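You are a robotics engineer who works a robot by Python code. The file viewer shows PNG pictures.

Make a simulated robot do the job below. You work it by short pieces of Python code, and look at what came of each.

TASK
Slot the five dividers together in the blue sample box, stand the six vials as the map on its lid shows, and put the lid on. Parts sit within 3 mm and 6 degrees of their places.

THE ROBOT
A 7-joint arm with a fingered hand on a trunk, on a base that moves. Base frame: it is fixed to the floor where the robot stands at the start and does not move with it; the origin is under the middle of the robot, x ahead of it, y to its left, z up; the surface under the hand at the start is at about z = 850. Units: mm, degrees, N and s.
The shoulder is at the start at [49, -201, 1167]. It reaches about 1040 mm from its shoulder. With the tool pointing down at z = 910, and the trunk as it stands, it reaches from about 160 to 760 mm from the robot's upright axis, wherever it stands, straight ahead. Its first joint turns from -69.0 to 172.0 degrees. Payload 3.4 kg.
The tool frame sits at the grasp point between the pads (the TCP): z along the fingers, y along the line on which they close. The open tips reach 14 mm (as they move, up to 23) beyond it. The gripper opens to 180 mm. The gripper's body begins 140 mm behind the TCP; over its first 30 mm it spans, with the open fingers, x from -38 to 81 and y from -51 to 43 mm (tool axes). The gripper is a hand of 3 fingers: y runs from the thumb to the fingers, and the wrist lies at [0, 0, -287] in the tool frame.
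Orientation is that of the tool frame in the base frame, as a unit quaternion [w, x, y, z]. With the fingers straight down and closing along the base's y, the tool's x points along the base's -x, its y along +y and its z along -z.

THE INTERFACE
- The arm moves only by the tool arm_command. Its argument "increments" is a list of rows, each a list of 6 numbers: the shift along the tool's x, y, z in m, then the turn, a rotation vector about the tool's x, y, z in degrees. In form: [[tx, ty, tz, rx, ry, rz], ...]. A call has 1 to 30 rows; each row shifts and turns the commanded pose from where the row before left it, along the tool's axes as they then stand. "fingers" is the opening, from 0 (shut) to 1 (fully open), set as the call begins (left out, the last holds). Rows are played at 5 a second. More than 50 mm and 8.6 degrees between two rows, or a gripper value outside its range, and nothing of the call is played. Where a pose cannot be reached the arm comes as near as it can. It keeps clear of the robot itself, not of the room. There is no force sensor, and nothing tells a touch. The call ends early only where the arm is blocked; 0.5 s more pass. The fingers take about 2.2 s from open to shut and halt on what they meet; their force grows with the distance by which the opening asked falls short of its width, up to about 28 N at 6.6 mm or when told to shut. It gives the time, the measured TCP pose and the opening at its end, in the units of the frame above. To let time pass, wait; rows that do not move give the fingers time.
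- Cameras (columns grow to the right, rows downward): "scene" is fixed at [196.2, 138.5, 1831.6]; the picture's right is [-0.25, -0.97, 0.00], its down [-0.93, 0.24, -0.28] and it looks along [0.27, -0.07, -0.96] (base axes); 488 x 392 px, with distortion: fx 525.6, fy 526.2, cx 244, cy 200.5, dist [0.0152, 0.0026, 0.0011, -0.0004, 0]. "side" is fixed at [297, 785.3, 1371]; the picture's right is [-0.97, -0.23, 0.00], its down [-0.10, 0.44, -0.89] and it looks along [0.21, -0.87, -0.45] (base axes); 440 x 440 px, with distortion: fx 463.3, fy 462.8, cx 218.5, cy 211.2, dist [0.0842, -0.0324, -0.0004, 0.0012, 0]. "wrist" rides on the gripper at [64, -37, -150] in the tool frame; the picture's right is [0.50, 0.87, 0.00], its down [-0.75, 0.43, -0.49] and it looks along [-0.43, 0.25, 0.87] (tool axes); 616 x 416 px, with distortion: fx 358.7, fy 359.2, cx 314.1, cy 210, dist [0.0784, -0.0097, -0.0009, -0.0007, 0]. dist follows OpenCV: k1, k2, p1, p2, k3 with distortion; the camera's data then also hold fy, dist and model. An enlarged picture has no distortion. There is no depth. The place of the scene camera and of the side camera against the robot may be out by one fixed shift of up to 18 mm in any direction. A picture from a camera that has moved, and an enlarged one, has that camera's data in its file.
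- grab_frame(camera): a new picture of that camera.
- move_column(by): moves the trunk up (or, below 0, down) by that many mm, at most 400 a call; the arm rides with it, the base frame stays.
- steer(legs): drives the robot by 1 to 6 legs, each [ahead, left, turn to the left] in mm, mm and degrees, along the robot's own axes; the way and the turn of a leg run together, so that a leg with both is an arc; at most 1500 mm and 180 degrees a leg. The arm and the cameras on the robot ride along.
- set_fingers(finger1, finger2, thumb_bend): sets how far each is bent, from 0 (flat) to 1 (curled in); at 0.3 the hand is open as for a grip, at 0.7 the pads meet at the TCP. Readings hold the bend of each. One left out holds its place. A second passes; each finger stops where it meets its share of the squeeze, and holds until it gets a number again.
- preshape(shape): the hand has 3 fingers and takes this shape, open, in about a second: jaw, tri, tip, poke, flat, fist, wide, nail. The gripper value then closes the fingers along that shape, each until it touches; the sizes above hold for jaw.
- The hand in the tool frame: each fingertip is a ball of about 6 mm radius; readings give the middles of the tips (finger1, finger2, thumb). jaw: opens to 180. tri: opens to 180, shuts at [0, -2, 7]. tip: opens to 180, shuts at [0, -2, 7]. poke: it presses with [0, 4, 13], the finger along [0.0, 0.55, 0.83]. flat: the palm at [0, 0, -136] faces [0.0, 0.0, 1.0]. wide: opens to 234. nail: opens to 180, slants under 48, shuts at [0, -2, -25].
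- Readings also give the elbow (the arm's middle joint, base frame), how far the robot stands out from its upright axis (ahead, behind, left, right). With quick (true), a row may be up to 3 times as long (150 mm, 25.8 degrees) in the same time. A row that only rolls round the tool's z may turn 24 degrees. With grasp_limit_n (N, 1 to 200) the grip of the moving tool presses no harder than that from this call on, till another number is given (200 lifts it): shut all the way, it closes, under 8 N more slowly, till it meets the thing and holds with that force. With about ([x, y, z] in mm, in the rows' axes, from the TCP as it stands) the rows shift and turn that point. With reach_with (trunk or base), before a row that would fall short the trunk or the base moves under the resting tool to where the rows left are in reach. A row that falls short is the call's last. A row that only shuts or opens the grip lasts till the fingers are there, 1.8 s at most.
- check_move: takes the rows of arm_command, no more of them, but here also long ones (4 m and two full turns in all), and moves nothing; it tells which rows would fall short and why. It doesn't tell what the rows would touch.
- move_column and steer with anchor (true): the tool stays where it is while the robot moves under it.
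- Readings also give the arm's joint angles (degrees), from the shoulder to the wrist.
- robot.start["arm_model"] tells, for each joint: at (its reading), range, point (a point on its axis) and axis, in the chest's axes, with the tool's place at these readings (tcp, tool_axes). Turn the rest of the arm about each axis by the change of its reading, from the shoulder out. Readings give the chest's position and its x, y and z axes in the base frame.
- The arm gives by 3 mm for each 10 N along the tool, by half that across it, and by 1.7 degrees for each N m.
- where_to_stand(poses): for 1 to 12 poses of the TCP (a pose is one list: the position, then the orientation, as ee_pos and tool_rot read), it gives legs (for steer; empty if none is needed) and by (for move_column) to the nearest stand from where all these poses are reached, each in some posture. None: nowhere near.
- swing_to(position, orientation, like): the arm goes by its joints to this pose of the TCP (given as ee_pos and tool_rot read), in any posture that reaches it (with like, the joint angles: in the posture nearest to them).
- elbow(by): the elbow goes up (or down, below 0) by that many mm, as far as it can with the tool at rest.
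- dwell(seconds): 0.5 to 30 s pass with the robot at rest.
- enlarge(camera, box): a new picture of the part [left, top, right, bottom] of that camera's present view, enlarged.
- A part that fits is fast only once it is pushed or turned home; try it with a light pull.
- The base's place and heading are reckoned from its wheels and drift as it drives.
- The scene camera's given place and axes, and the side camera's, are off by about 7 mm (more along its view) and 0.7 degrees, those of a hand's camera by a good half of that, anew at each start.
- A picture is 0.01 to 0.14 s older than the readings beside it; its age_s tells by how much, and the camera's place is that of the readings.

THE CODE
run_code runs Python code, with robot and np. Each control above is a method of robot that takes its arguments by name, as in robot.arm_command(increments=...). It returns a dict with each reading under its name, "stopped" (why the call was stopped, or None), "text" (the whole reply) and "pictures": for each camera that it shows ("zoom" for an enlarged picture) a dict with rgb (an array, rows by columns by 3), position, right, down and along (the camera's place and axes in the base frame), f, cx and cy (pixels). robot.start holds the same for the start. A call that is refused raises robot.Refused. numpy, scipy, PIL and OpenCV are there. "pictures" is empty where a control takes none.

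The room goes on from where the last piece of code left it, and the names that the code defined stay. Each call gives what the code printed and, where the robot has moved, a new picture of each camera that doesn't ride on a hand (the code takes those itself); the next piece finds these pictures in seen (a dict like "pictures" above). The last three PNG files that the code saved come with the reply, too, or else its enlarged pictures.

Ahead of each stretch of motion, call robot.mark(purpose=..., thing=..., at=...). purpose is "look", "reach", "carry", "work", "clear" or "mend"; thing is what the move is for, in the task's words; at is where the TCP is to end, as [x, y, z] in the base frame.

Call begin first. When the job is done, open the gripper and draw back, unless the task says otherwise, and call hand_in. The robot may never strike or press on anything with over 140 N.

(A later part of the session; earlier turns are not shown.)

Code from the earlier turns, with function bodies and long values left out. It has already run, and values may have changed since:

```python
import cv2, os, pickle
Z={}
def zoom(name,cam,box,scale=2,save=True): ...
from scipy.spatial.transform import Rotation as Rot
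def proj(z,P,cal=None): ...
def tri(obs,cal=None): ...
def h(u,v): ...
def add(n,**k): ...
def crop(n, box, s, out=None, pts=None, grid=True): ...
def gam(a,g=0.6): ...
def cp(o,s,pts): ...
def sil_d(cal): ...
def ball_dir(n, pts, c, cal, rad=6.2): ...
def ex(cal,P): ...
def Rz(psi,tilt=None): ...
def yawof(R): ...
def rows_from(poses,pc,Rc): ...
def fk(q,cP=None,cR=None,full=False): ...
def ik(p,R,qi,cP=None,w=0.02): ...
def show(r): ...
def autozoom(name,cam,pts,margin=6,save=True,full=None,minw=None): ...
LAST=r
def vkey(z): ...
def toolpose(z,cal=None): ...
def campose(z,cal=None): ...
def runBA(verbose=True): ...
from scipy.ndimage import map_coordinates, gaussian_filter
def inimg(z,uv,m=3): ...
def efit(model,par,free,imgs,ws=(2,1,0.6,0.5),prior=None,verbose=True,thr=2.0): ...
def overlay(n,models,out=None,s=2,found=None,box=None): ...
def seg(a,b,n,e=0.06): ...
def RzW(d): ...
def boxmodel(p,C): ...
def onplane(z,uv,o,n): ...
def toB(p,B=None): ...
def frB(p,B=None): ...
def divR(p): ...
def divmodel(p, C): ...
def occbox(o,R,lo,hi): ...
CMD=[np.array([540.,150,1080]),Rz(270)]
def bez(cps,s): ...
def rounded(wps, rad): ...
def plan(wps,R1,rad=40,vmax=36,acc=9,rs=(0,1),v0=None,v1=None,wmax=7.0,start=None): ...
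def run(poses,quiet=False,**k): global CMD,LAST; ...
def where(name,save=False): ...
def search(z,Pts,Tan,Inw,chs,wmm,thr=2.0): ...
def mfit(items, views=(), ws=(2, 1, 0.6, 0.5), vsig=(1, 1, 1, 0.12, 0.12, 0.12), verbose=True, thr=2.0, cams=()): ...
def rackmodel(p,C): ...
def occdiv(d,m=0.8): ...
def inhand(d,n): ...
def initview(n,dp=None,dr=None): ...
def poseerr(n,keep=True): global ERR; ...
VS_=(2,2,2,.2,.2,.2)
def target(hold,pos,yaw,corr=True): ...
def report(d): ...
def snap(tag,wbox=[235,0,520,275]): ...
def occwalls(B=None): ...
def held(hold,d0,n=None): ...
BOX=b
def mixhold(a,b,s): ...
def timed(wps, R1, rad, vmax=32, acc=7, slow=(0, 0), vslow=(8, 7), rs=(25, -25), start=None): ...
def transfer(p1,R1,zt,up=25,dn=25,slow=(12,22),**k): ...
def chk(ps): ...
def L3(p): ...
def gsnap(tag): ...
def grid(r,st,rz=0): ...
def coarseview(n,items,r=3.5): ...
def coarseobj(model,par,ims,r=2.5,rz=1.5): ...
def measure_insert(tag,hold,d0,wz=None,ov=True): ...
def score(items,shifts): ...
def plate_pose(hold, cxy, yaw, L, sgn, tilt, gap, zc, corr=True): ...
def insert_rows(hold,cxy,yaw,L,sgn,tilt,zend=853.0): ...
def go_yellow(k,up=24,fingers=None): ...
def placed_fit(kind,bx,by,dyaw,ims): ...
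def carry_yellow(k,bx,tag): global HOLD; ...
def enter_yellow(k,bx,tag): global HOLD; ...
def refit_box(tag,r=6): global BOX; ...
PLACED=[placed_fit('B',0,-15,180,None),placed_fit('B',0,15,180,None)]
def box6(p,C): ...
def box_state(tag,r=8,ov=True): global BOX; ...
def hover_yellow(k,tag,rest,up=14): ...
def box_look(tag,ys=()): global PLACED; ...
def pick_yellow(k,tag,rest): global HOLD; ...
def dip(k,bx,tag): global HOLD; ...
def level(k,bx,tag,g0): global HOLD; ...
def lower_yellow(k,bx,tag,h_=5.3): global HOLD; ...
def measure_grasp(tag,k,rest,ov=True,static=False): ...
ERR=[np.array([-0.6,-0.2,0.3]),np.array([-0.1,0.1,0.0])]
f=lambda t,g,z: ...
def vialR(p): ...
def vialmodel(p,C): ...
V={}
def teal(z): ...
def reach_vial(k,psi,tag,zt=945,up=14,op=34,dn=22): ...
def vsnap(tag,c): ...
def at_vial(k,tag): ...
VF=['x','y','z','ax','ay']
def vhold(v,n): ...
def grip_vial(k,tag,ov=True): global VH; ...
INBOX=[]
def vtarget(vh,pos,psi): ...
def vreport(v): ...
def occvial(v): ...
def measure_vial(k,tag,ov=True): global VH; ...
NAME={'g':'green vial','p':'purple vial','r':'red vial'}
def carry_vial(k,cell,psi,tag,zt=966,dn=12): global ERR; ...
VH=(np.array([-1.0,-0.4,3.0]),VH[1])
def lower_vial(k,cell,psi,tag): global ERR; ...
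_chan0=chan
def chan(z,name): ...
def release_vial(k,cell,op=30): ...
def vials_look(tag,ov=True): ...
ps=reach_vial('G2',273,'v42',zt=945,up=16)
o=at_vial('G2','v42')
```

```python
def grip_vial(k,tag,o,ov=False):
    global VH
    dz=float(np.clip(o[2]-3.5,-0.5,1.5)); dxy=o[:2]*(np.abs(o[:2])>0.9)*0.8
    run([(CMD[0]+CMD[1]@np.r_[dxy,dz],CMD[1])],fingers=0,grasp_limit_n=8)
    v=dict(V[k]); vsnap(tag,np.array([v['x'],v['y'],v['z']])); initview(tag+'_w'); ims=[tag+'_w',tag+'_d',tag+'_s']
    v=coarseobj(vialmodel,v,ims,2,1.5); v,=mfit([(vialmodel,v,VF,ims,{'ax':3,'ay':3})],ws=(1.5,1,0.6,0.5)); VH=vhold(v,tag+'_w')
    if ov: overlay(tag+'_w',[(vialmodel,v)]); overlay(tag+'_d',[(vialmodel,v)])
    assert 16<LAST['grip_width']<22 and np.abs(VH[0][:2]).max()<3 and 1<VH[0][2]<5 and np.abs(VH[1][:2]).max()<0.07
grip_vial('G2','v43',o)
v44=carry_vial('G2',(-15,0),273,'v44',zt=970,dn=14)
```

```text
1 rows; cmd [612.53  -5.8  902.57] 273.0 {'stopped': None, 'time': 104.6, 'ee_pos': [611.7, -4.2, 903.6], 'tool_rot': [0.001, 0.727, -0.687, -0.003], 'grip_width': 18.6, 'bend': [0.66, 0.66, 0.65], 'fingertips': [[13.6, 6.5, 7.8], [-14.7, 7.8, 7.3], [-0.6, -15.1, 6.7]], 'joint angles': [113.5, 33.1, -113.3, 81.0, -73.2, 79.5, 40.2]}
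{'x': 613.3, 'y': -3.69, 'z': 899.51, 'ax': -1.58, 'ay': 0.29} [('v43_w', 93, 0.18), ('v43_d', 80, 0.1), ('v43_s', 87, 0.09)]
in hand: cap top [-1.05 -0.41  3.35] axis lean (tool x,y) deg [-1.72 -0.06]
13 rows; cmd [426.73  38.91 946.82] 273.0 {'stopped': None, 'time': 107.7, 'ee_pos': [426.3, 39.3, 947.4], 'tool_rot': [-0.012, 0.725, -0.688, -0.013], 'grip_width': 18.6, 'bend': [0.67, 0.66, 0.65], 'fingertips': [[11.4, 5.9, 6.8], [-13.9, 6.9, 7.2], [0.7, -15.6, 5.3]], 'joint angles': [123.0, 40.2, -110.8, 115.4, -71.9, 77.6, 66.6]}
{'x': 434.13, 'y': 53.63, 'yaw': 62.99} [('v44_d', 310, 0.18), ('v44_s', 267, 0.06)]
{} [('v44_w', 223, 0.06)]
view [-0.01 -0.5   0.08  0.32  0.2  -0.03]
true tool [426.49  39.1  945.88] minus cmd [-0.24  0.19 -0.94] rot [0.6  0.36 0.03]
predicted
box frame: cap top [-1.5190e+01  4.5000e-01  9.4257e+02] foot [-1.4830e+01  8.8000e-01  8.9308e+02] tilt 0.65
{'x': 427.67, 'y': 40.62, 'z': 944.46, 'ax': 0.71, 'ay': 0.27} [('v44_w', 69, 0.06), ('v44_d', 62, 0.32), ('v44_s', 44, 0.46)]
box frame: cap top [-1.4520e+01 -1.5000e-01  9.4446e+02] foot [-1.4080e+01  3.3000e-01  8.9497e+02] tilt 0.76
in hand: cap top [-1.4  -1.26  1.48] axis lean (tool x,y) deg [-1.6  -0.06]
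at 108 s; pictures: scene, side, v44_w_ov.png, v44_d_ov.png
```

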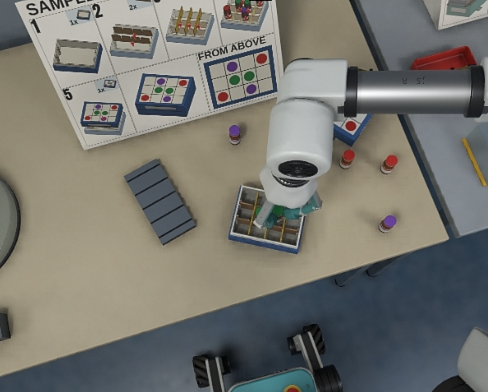

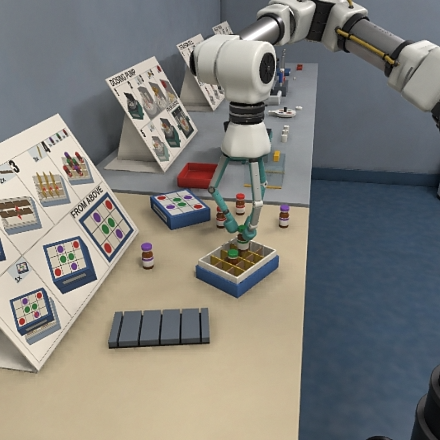

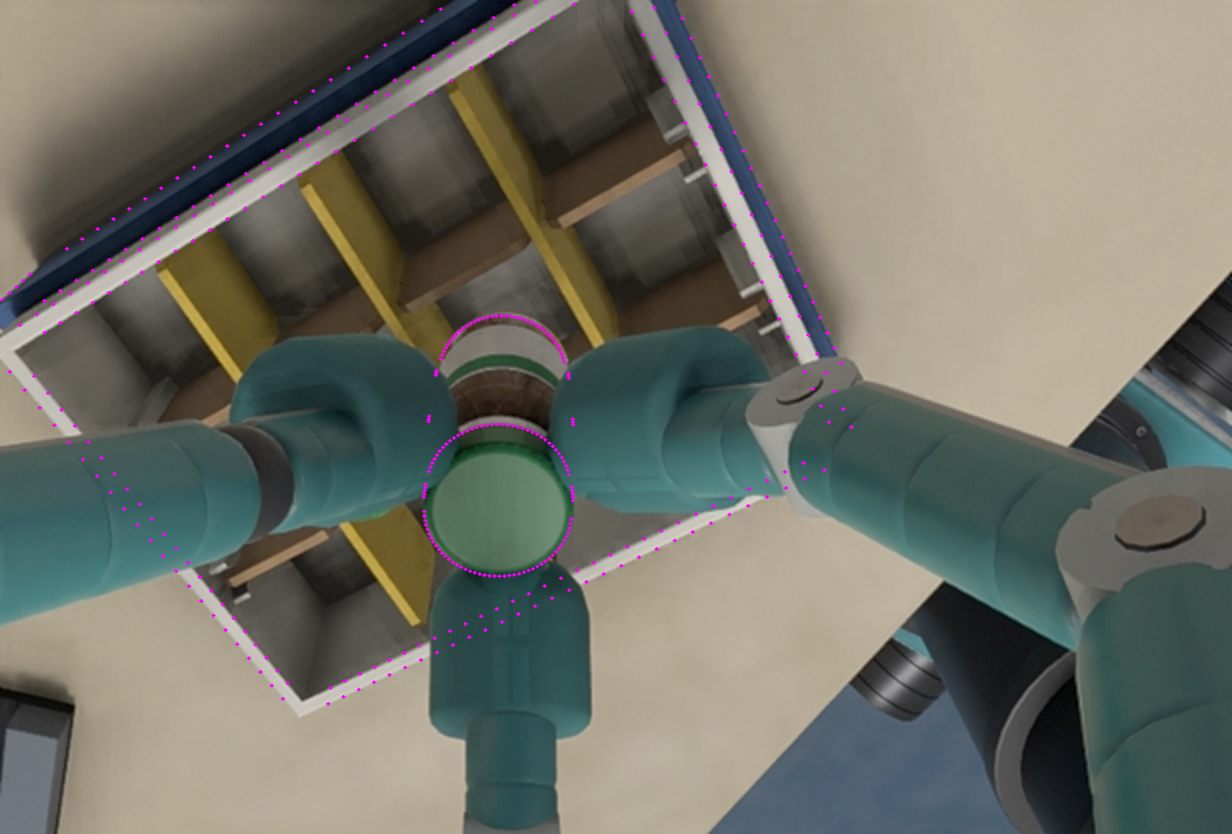

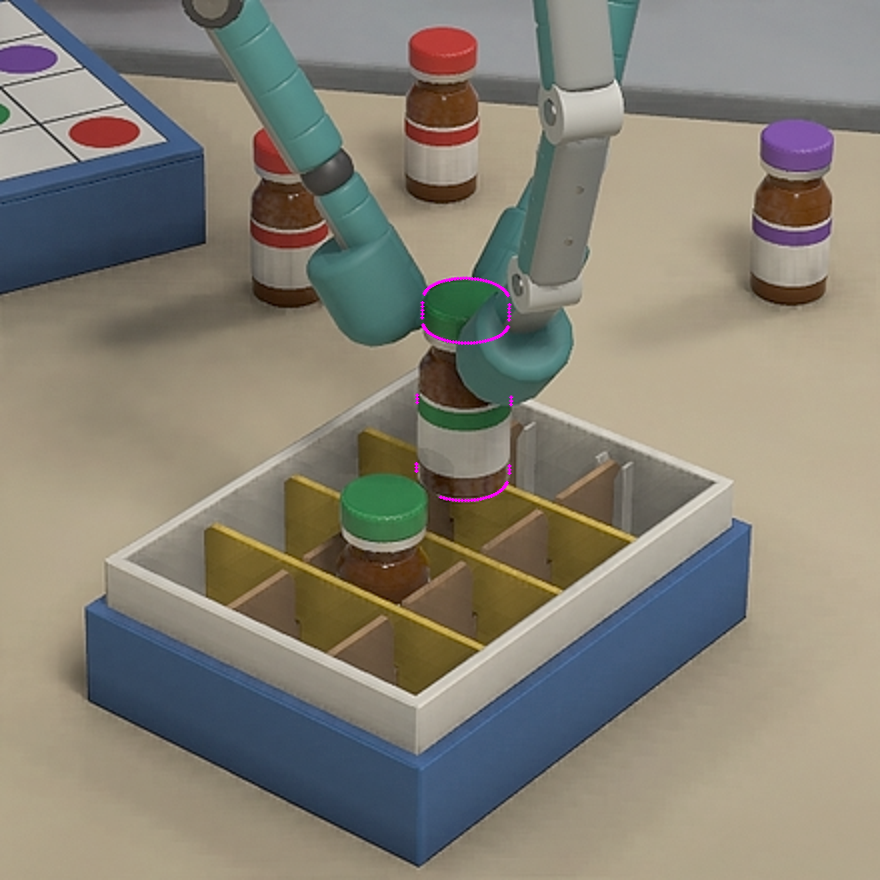

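```python
def cap_px(n,col):
    z=Z[n]; im=chan(z,col); c=proj(z,(lambda p,R:p+R@VH[0])(*toolpose(z)))[0]; m=(im>{'g':8,'r':25,'p':20}[col]).astype(np.uint8)
    yy,xx=np.mgrid[:m.shape[0],:m.shape[1]]; m&=((xx-c[0])**2+(yy-c[1])**2<55**2).astype(np.uint8); m=cv2.morphologyEx(m,cv2.MORPH_OPEN,np.ones((7,7),np.uint8)); ys,xs=np.nonzero(m)
    return np.array([xs.mean(),ys.mean()]),len(xs)
def lower_vial(k,cell,psi,tag,prev):
    global ERR
    col=V[k]['col']; a0=cap_px(prev+'_w',col)
    ERR=[0.65*ERR[0]+0.35*np.array([0.1,0.4,-0.1]),ERR[1]]
    pb,Rb=vtarget(VH,frB([cell[0],cell[1],853.9+49.5]),psi); c=CMD[0]
    run(timed([[pb[0],pb[1],c[2]-4],pb],Rb,[(2,2)],vmax=8,acc=3,slow=(4,3),vslow=(3.5,3),rs=(0,-30)))
    snap(tag,[200,40,500,290]); refit_box(tag,3); w=[tag+'_w']; initview(w[0]); coarseview(w[0],[(boxmodel,BOX,w)])
    mfit([(boxmodel,BOX,[],w,None)],views=w,ws=(1.5,1,0.6,0.5),vsig=VS_,verbose=False); p,R=poseerr(w[0])
    c=p+R@VH[0]; a=R@VH[1]; v=dict(V[k]); v.update(x=c[0],y=c[1],z=c[2],ax=-np.degrees(a[1]),ay=np.degrees(a[0]),occ=occwalls()+[occdiv(d) for d in PLACED]); vreport(v)
    a1=cap_px(w[0],col); print('cap in wrist picture',a0,a1)
    overlay(w[0],[(vialmodel,v),(boxmodel,BOX)]); overlay(tag+'_d',[(vialmodel,v)])
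    ft=toB(c-49.5*a); return np.linalg.norm(ft[:2]-cell)<1.6 and abs(ft[2]-853.9)<1.3 and np.linalg.norm(a1[0]-a0[0])<4
VH=(np.array([-1.45,-1.2,2.1]),VH[1])
ok=lower_vial('G2',(-15,0),273,'v45','v44'); print(ok)
```

```text
8 rows; cmd [426.32  38.43 906.1 ] 272.98 {'stopped': None, 'time': 109.7, 'ee_pos': [426.6, 40.3, 907.3], 'tool_rot': [-0.008, 0.726, -0.688, -0.005], 'grip_width': 18.5, 'bend': [0.67, 0.66, 0.65], 'fingertips': [[11.4, 5.9, 6.8], [-13.9, 6.9, 7.2], [0.7, -15.6, 5.3]], 'joint angles': [119.6, 39.0, -112.7, 116.3, -76.8, 74.8, 68.9]}
{'x': 434.13, 'y': 53.63, 'yaw': 62.99} [('v45_d', 287, 0.18), ('v45_s', 265, 0.07)]
true tool [426.86  39.35 905.26] minus cmd [ 0.54  0.92 -0.85] rot [0.34 0.21 0.07]
box frame: cap top [-1.412e+01 -3.000e-01  9.032e+02] foot [-1.426e+01 -5.100e-01  8.537e+02] tilt 0.29
cap in wrist picture (array([249.20159504, 251.64466105]), 4514) (array([249.10749331, 250.85927743]), 4484)
True
at 110 s; pictures: scene, side, v45_w_ov.png, v45_d_ov.png
```

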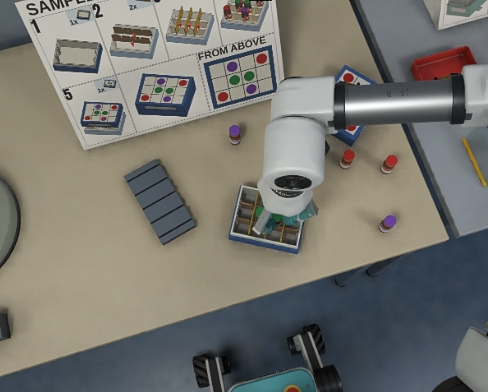

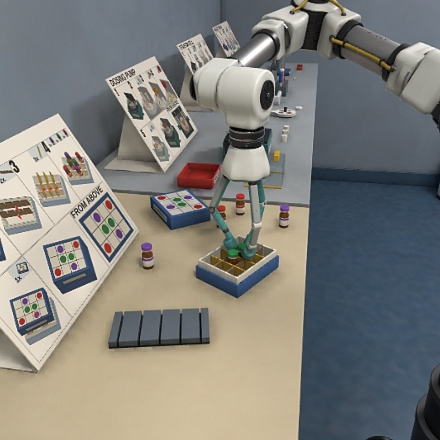

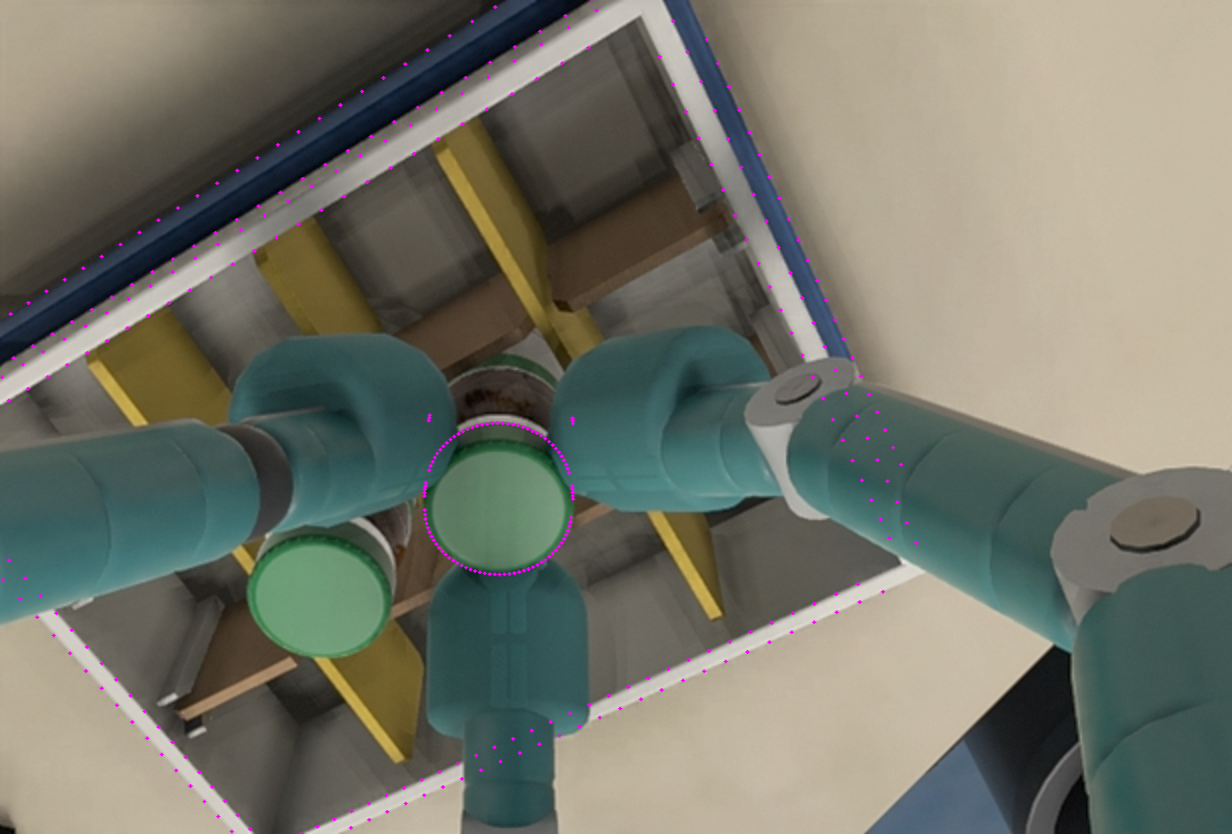

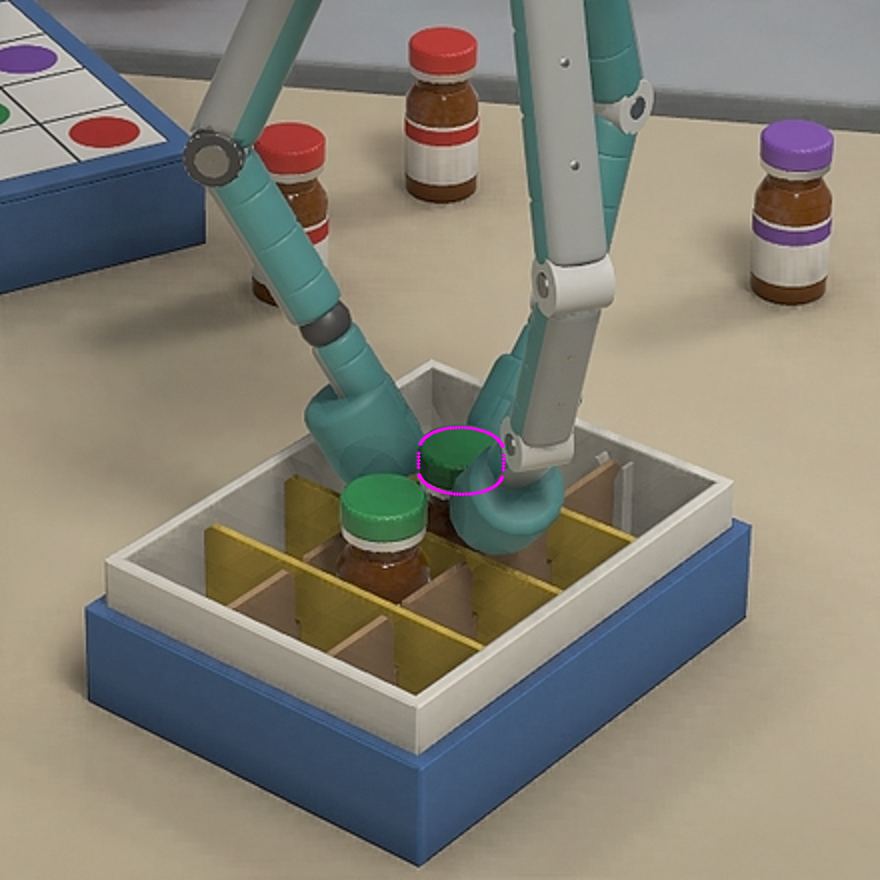

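```python
def reach_vial(k,psi,tag,zt=945,up=16,op=34,dn=22):
    v=V[k]; g=np.array([v['x'],v['y'],899.5+3.5])-np.array([0.3,0.5,0.0])
    ps=transfer(g,Rz(psi),zt,up=up,dn=dn,slow=(8,16),rs=(13,-dn)); chk(ps)
    robot.mark(purpose='reach',thing=NAME[v['col']],at=L3(g))
    return ps
release_vial('G2',(-15,0))
ps=reach_vial('P1',250,'v46'); run(ps,fingers=34/180)
o=at_vial('P1','v46'); vials_look('b46')
```

```text
1 rows; cmd [426.32  38.43 905.9 ] 272.98 {'stopped': None, 'time': 110.9, 'ee_pos': [426.7, 40.1, 907.1], 'tool_rot': [-0.008, 0.726, -0.688, -0.005], 'grip_width': 31.3, 'bend': [0.63, 0.64, 0.63], 'fingertips': [[17.8, 9.9, 6.6], [-18.1, 11.0, 7.2], [0.2, -20.8, 6.8]], 'joint angles': [119.6, 39.1, -112.7, 116.3, -76.8, 74.8, 68.8]}
14 rows; cmd [612.07  73.13 903.  ] 250.0 {'stopped': None, 'time': 114.2, 'ee_pos': [612.4, 72.8, 902.8], 'tool_rot': [0.002, -0.574, 0.819, -0.001], 'grip_width': 33.8, 'bend': [0.62, 0.63, 0.63], 'fingertips': [[20.3, 12.3, 7.3], [-20.5, 11.8, 7.6], [0.1, -23.4, 8.0]], 'joint angles': [113.8, 23.6, -113.9, 77.5, -70.5, 78.0, 68.3]}
{} [('v46_w', 136, 0.04)]
view [ 0.39 -0.75 -0.17 -0.01 -0.01 -0.  ]
true tool [613.62  72.98 902.2 ] minus cmd [ 1.55 -0.15 -0.8 ] rot [-0.02 -0.08  0.18]
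cap top in tool [-0.19  1.4   2.82]
{'x': 434.07, 'y': 53.65, 'yaw': 62.98} [('b46_d', 324, 0.17), ('b46_s', 324, 0.06)]
g (15, 0) cap top [ 1.5310e+01 -4.9000e-01  9.0373e+02]
g (-15, 0) cap top [-1.4280e+01 -8.9000e-01  9.0382e+02]
at 114 s; pictures: scene, side, v46_d_ov.png, b46_s_ov.png, b46_d_ov.png
```

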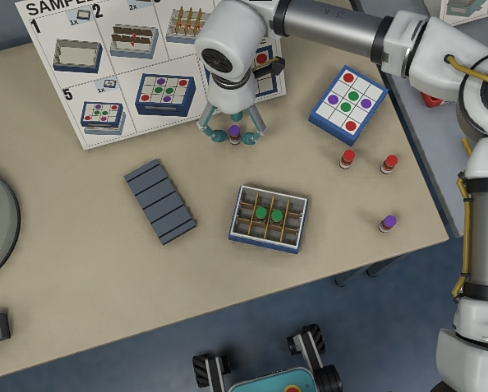

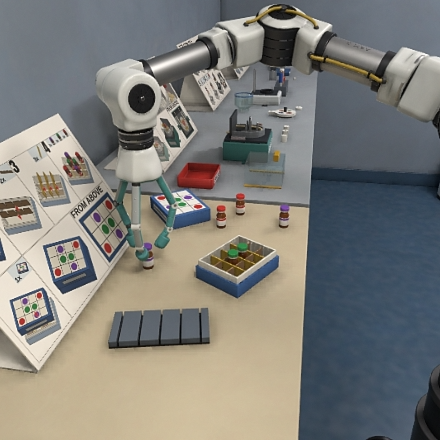

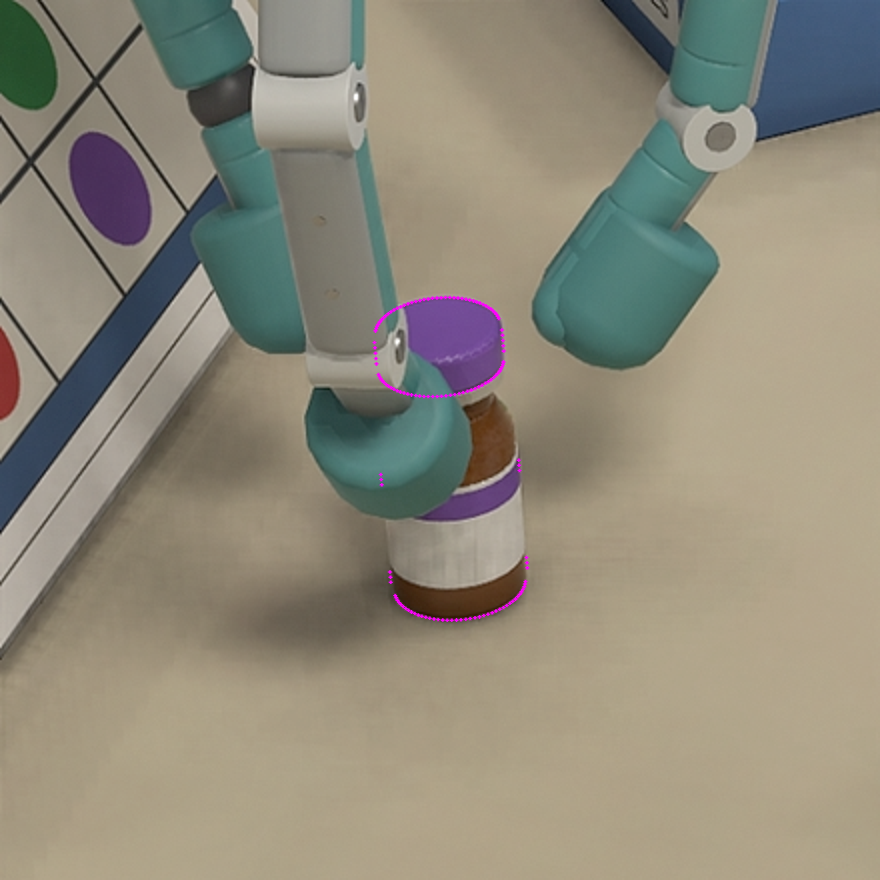

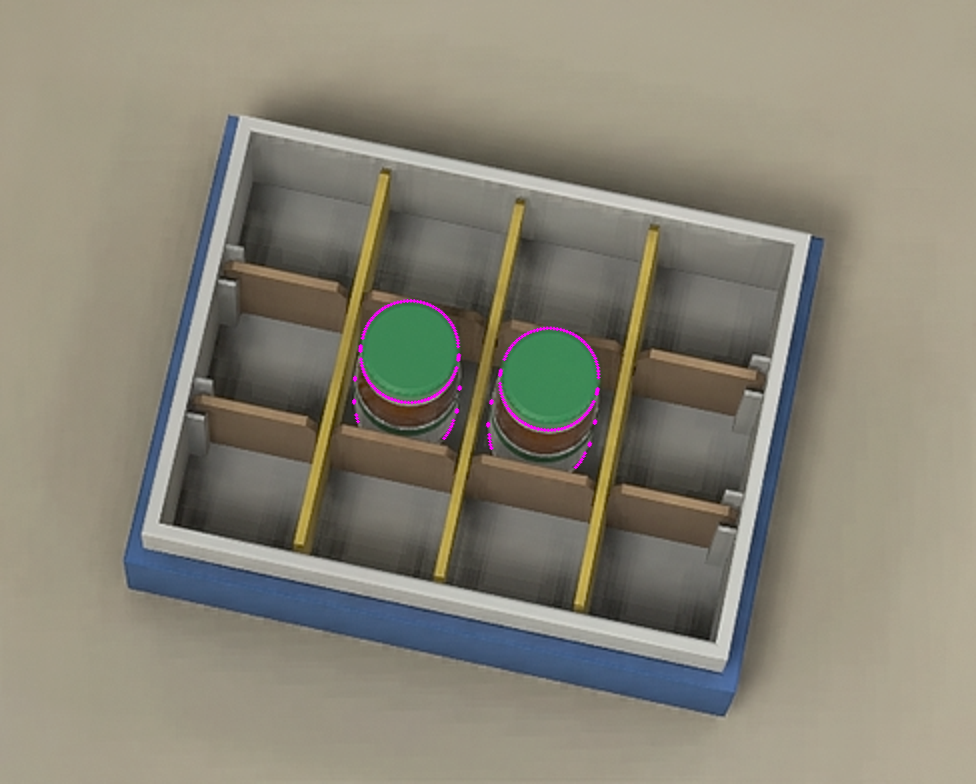

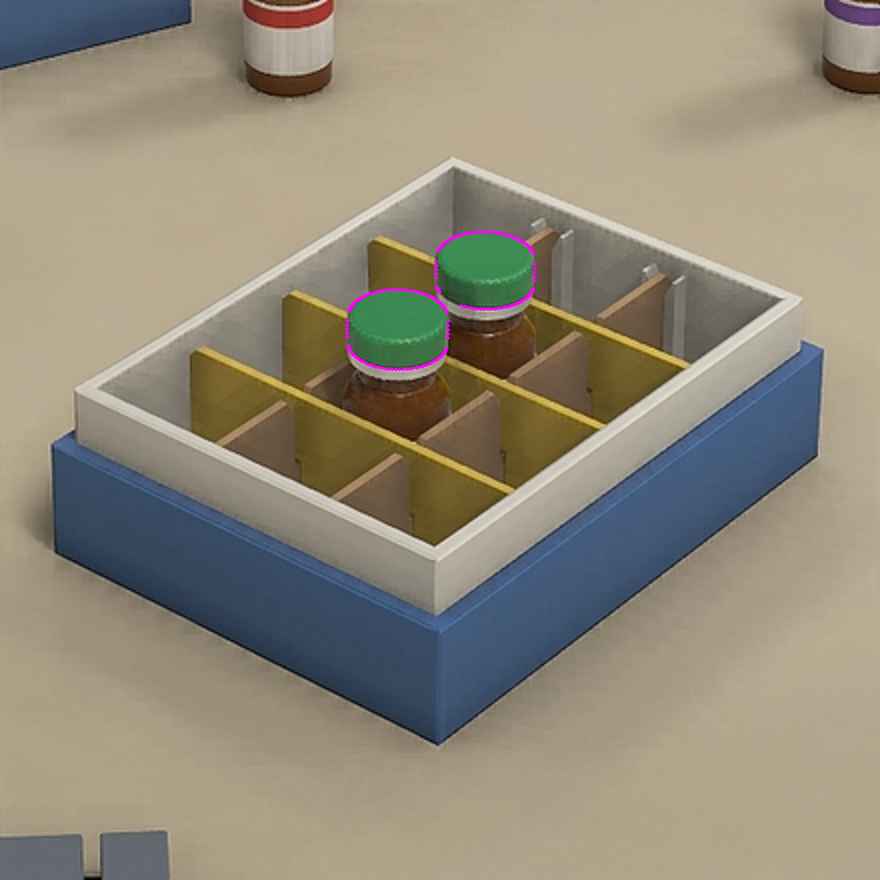

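```python
grip_vial('P1','v47',o)
VH=(np.array([-1.4,-1.0,2.3]),VH[1])
v48=carry_vial('P1',(15,-30),250,'v48',zt=966,dn=10)
```

```text
1 rows; cmd [611.02  73.51 903.5 ] 250.0 {'stopped': None, 'time': 115.0, 'ee_pos': [611.3, 74.3, 903.6], 'tool_rot': [0.002, -0.574, 0.819, -0.001], 'grip_width': 15.6, 'bend': [0.65, 0.66, 0.67], 'fingertips': [[13.6, 7.6, 7.5], [-14.3, 7.8, 8.1], [-0.2, -13.9, 7.9]], 'joint angles': [113.9, 23.6, -113.9, 77.8, -70.5, 78.0, 68.6]}
{'x': 610.48, 'y': 74.08, 'z': 899.48, 'ax': -0.74, 'ay': -1.66} [('v47_w', 92, 0.08), ('v47_d', 83, 0.1), ('v47_s', 91, 0.19)]
in hand: cap top [0.04 2.21 3.22] axis lean (tool x,y) deg [-0.15  1.73]
Traceback (most recent call last):
  File "code80", line 2, in <module>
    grip_vial('P1','v47',o)
    ~~~~~~~~~^^^^^^^^^^^^^^
  File "code77", line 9, in grip_vial
    assert 16<LAST['grip_width']<22 and np.abs(VH[0][:2]).max()<3 and 1<VH[0][2]<5 and np.abs(VH[1][:2]).max()<0.07
           ^^^^^^^^^^^^^^^^^^^^^^^^^^^^^^^^^^^^^^^^^^^^^^^^^^^^^^^^^^^^^^^^^^^^^^^^^^^^^^^^^^^^^^^^^^^^^^^^^^^^^^^^
AssertionError
at 115 s; pictures: scene, side, 341_zoom.png, 342_zoom.png, 343_zoom.png
```

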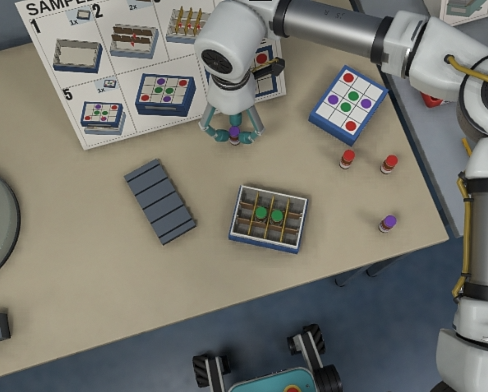

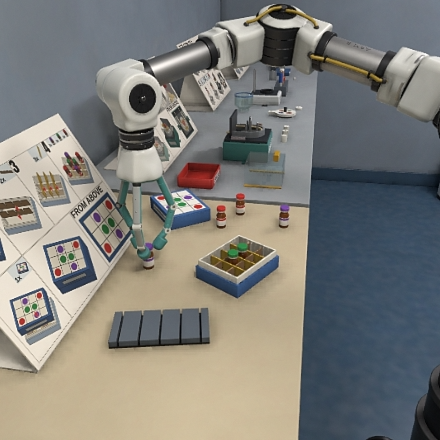

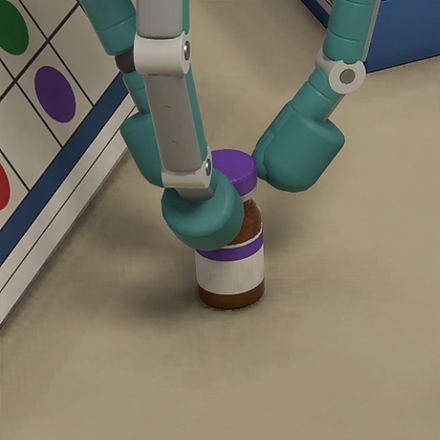

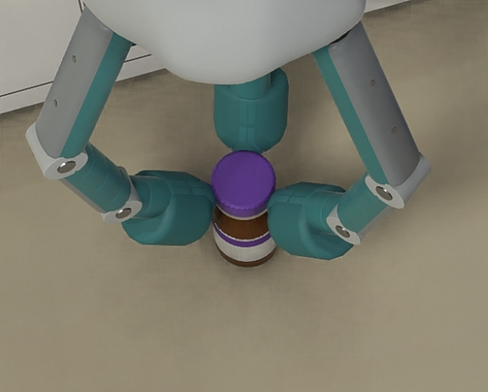

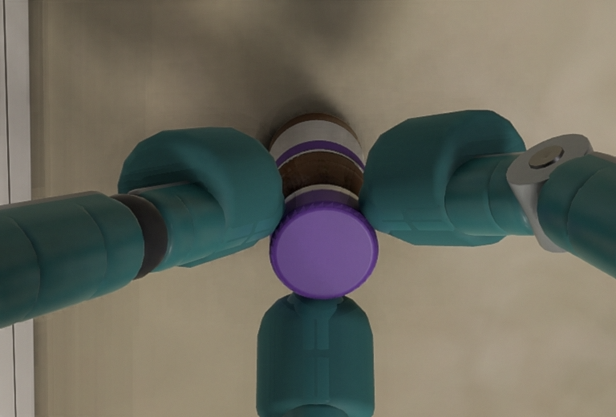

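```python
import inspect
src=inspect.getsource(grip_vial).replace("16<LAST","14<LAST"); exec(src)
VH=(np.array([-0.3,1.3,2.8]),VH[1])
print(carry_vial('P1',(15,-30),250,'v48',zt=966,dn=10))
```

```text
12 rows; cmd [468.61  52.42 946.26] 250.0 {'stopped': None, 'time': 118.0, 'ee_pos': [468.7, 53.0, 945.3], 'tool_rot': [-0.007, -0.574, 0.819, 0.013], 'grip_width': 17.1, 'bend': [0.66, 0.66, 0.67], 'fingertips': [[11.9, 7.9, 6.6], [-13.8, 7.8, 6.7], [-0.7, -12.0, 7.3]], 'joint angles': [121.7, 35.1, -112.1, 105.8, -69.9, 78.5, 84.2]}
{'x': 434.08, 'y': 53.64, 'yaw': 62.99} [('v48_d', 312, 0.21), ('v48_s', 266, 0.06)]
{} [('v48_w', 188, 0.06)]
view [ 0.49 -0.65 -0.28  0.15  0.08 -0.  ]
true tool [468.93  52.86 944.8 ] minus cmd [ 0.33  0.43 -1.46] rot [0.18 0.17 0.17]
predicted
box frame: cap top [ 15.27 -29.99 942.04] foot [ 15.38 -29.86 892.54] tilt 0.19
{'x': 466.57, 'y': 53.27, 'z': 943.47, 'ax': 0.26, 'ay': -0.98} [('v48_w', 77, 0.09), ('v48_d', 59, 0.15), ('v48_s', 68, 0.18)]
box frame: cap top [ 14.43 -29.12 943.47] foot [ 15.02 -29.77 893.98] tilt 1.02
in hand: cap top [0.42 2.31 1.4 ] axis lean (tool x,y) deg [0.29 2.69]
{'col': 'p', 'x': np.float64(466.5743827250961), 'y': np.float64(53.26909162827389), 'z': np.float64(943.4678683085456), 'ax': np.float64(0.2614917410316207), 'ay': np.float64(-0.9827733839938069), 'rc': 10.25, 'hc': 6.7, 'rb': 11.22, 'H': 49.5, '_az': {}, 'occ': [<function occbox.<locals>.f at 0x7f986299f2e0>, <function occbox.<locals>.f at 0x7f9862baa3e0>, <function occbox.<locals>.f at 0x7f9862babba0>, <function occbox.<locals>.f at 0x7f9862b8f6a0>, <function occbox.<locals>.f at 0x7f9862b8fc40>, <function occbox.<locals>.f at 0x7f9862b8f920>, <function occbox.<locals>.f at 0x7f9862b8f420>, <function occbox.<locals>.f at 0x7f9862b8e520>, <function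 occbox.<locals>.f at 0x7f9862b8f240>, <function occbox.<locals>.f at 0x7f9862b8f740>, <function occbox.<locals>.f at 0x7f9862969f80>]}
at 118 s; pictures: scene, side, v48_w_ov.png, v48_d_ov.png
```

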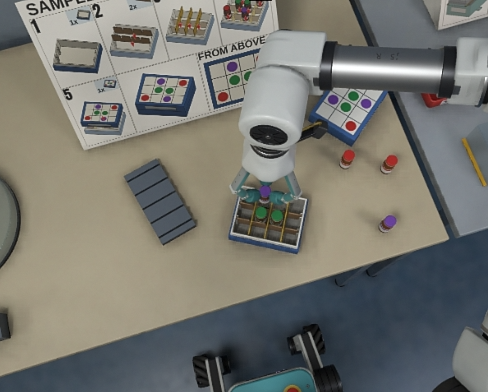

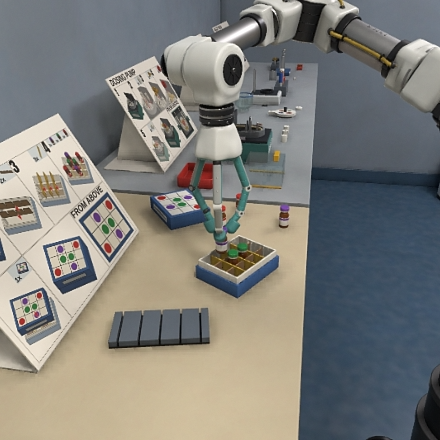

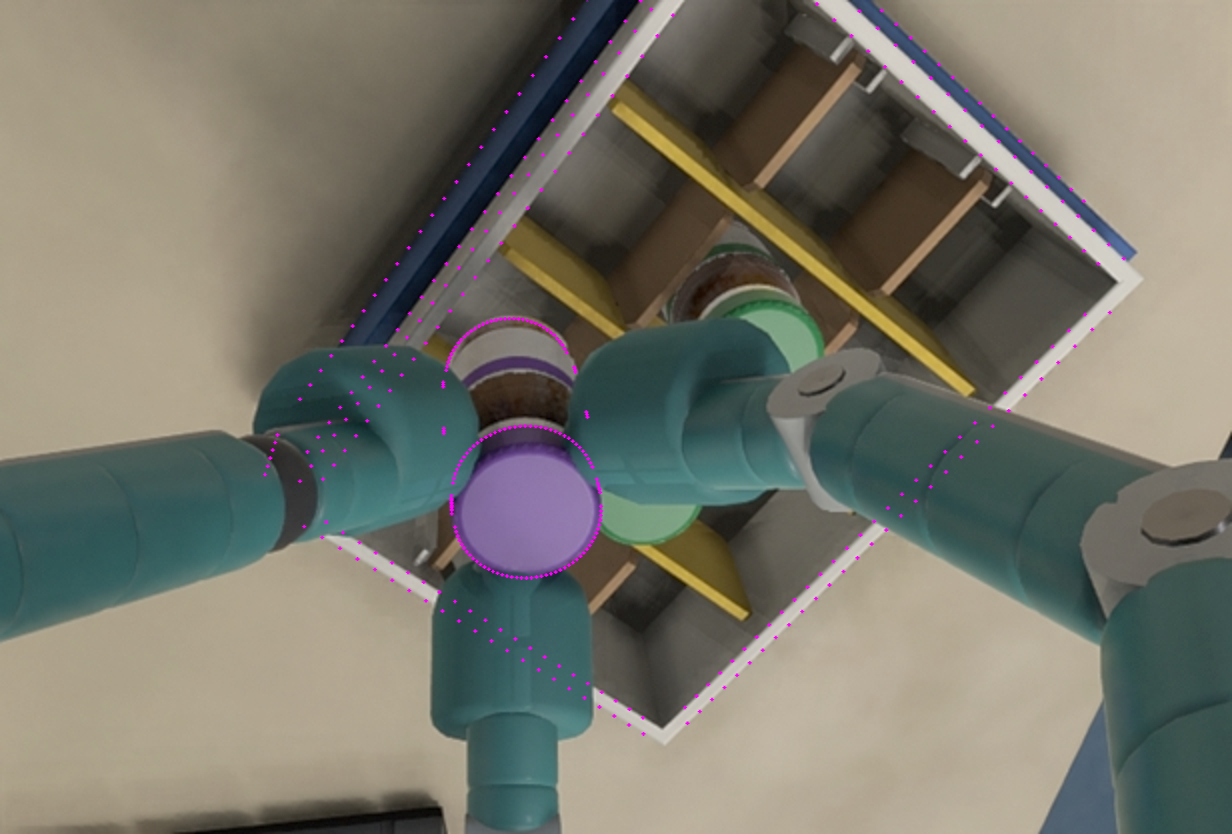

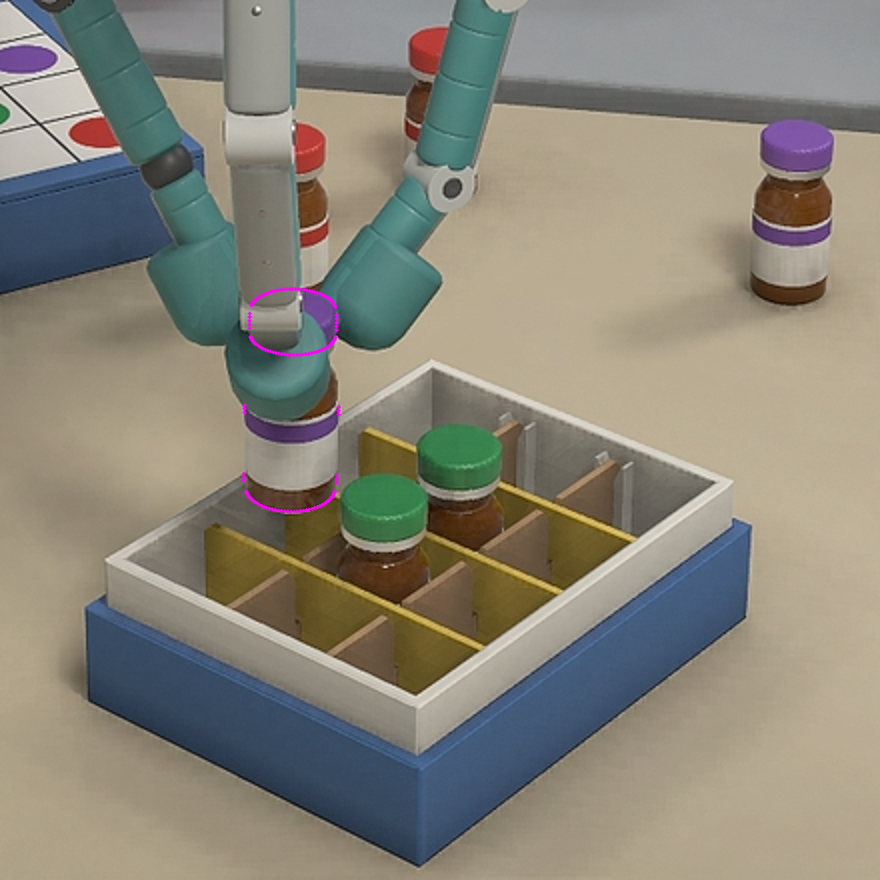

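```python
VH=(VH[0]*0.7+np.array([0,1.8,2.6])*0.3,VH[1]*0.7+np.array([0,0.03,-1])*0.3); VH=(VH[0],VH[1]/np.linalg.norm(VH[1]))
ok=lower_vial('P1',(15,-30),250,'v49','v48'); print(ok)
```

```text
8 rows; cmd [469.57  52.47 906.05] 249.84 {'stopped': None, 'time': 120.1, 'ee_pos': [469.7, 53.2, 905.9], 'tool_rot': [-0.012, -0.574, 0.818, 0.015], 'grip_width': 17.3, 'bend': [0.66, 0.66, 0.67], 'fingertips': [[11.9, 7.9, 6.6], [-13.8, 7.8, 6.7], [-0.7, -12.0, 7.3]], 'joint angles': [119.4, 34.1, -114.8, 105.8, -72.0, 75.1, 84.7]}
{'x': 434.08, 'y': 53.66, 'yaw': 62.97} [('v49_d', 286, 0.22), ('v49_s', 275, 0.06)]
true tool [469.49  53.54 905.34] minus cmd [-0.08  1.06 -0.72] rot [0.16 0.05 0.29]
box frame: cap top [ 15.4  -29.42 903.66] foot [ 15.44 -29.52 854.16] tilt 0.12
cap in wrist picture (array([262.56439486, 252.66601989]), 4123) (array([263.14254439, 253.54560934]), 4111)
True
at 120 s; pictures: scene, side, v49_w_ov.png, v49_d_ov.png
```

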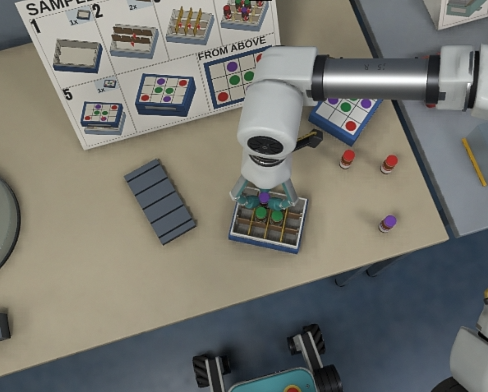

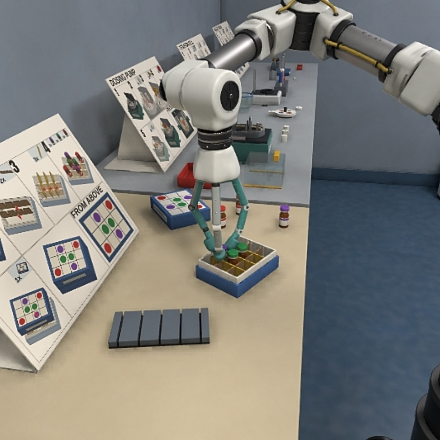

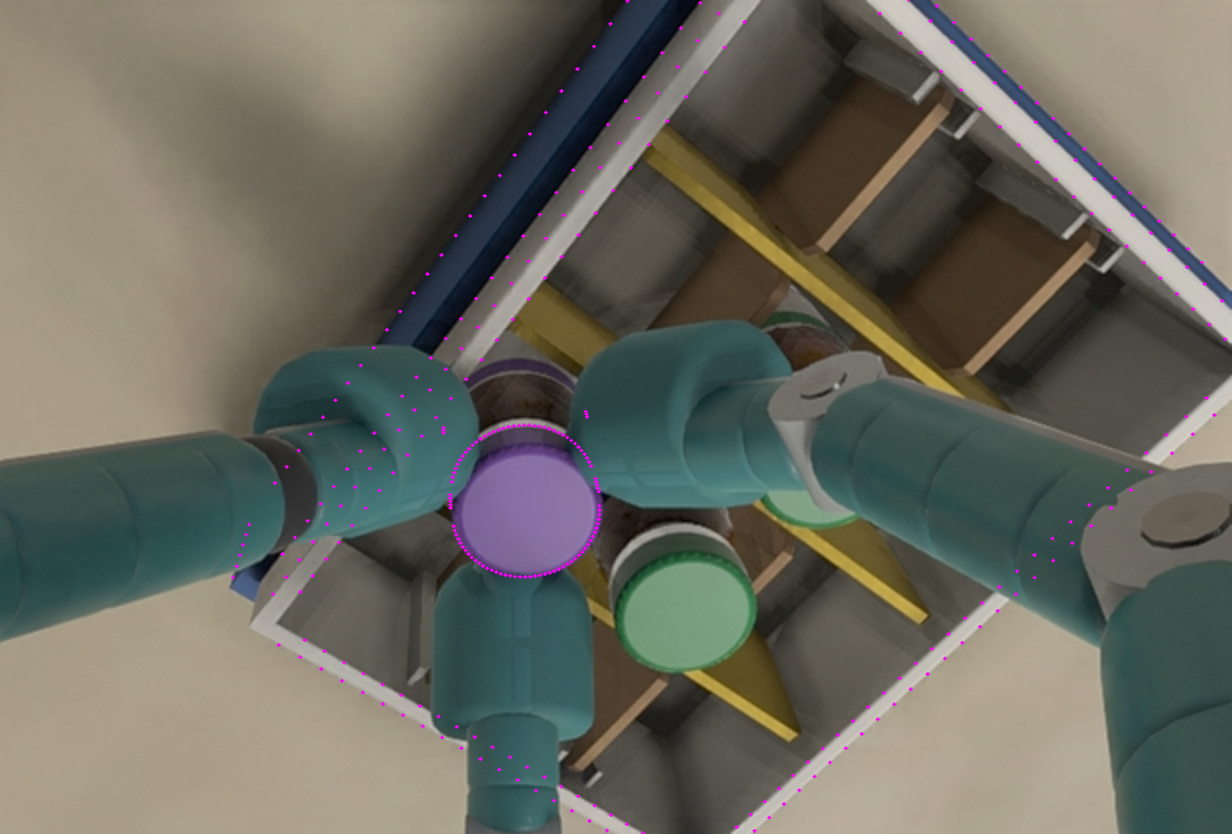

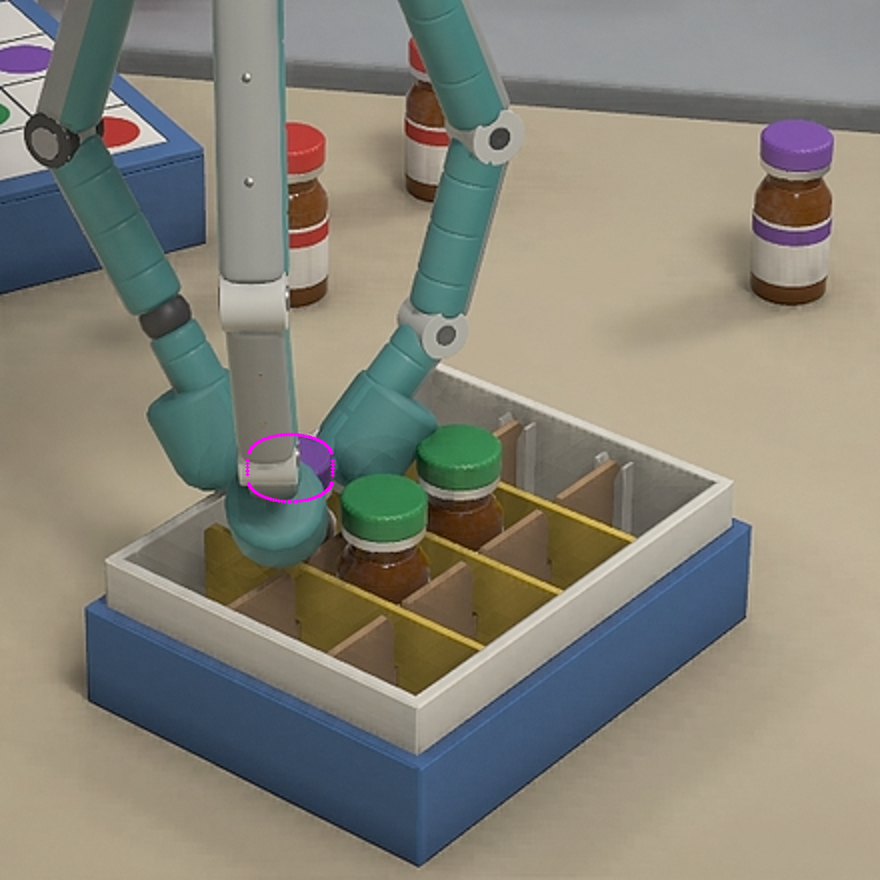

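```python
release_vial('P1',(15,-30))
ps=reach_vial('P2',301,'v50'); run(ps,fingers=34/180); o=at_vial('P2','v50'); vials_look('v51')
```

```text
1 rows; cmd [469.57  52.47 905.85] 249.84 {'stopped': None, 'time': 121.4, 'ee_pos': [469.1, 53.1, 904.8], 'tool_rot': [-0.012, -0.574, 0.818, 0.015], 'grip_width': 30.9, 'bend': [0.63, 0.64, 0.63], 'fingertips': [[17.8, 11.2, 7.1], [-17.9, 11.2, 6.9], [-0.1, -20.7, 6.9]], 'joint angles': [119.3, 34.1, -114.8, 105.8, -72.1, 75.1, 84.6]}
15 rows; cmd [ 367.48 -155.45  903.  ] 301.0 {'stopped': None, 'time': 124.9, 'ee_pos': [368.1, -154.9, 901.5], 'tool_rot': [0.001, 0.871, -0.492, 0.001], 'grip_width': 34.7, 'bend': [0.62, 0.62, 0.62], 'fingertips': [[20.4, 11.6, 7.0], [-20.4, 12.6, 7.3], [0.3, -22.8, 7.0]], 'joint angles': [124.4, 74.9, -116.2, 127.8, -83.8, 87.1, 20.0]}
{} [('v50_w', 127, 0.04)]
view [ 0.53 -0.09 -0.36 -0.01 -0.01 -0.  ]
true tool [ 368.57 -155.42  901.15] minus cmd [ 1.1   0.03 -1.85] rot [-0.26  0.05  0.15]
cap top in tool [-0.82  0.44  1.33]
{'x': 434.08, 'y': 53.64, 'yaw': 62.98} [('v51_d', 313, 0.17), ('v51_s', 324, 0.06)]
g (15, 0) cap top [ 1.528e+01 -4.800e-01  9.037e+02]
g (-15, 0) cap top [-1.4320e+01 -8.8000e-01  9.0376e+02]
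p (15, -30) cap top [ 15.88 -28.9  903.87]
at 125 s; pictures: scene, side, v50_d_ov.png, v51_s_ov.png, v51_d_ov.png
```

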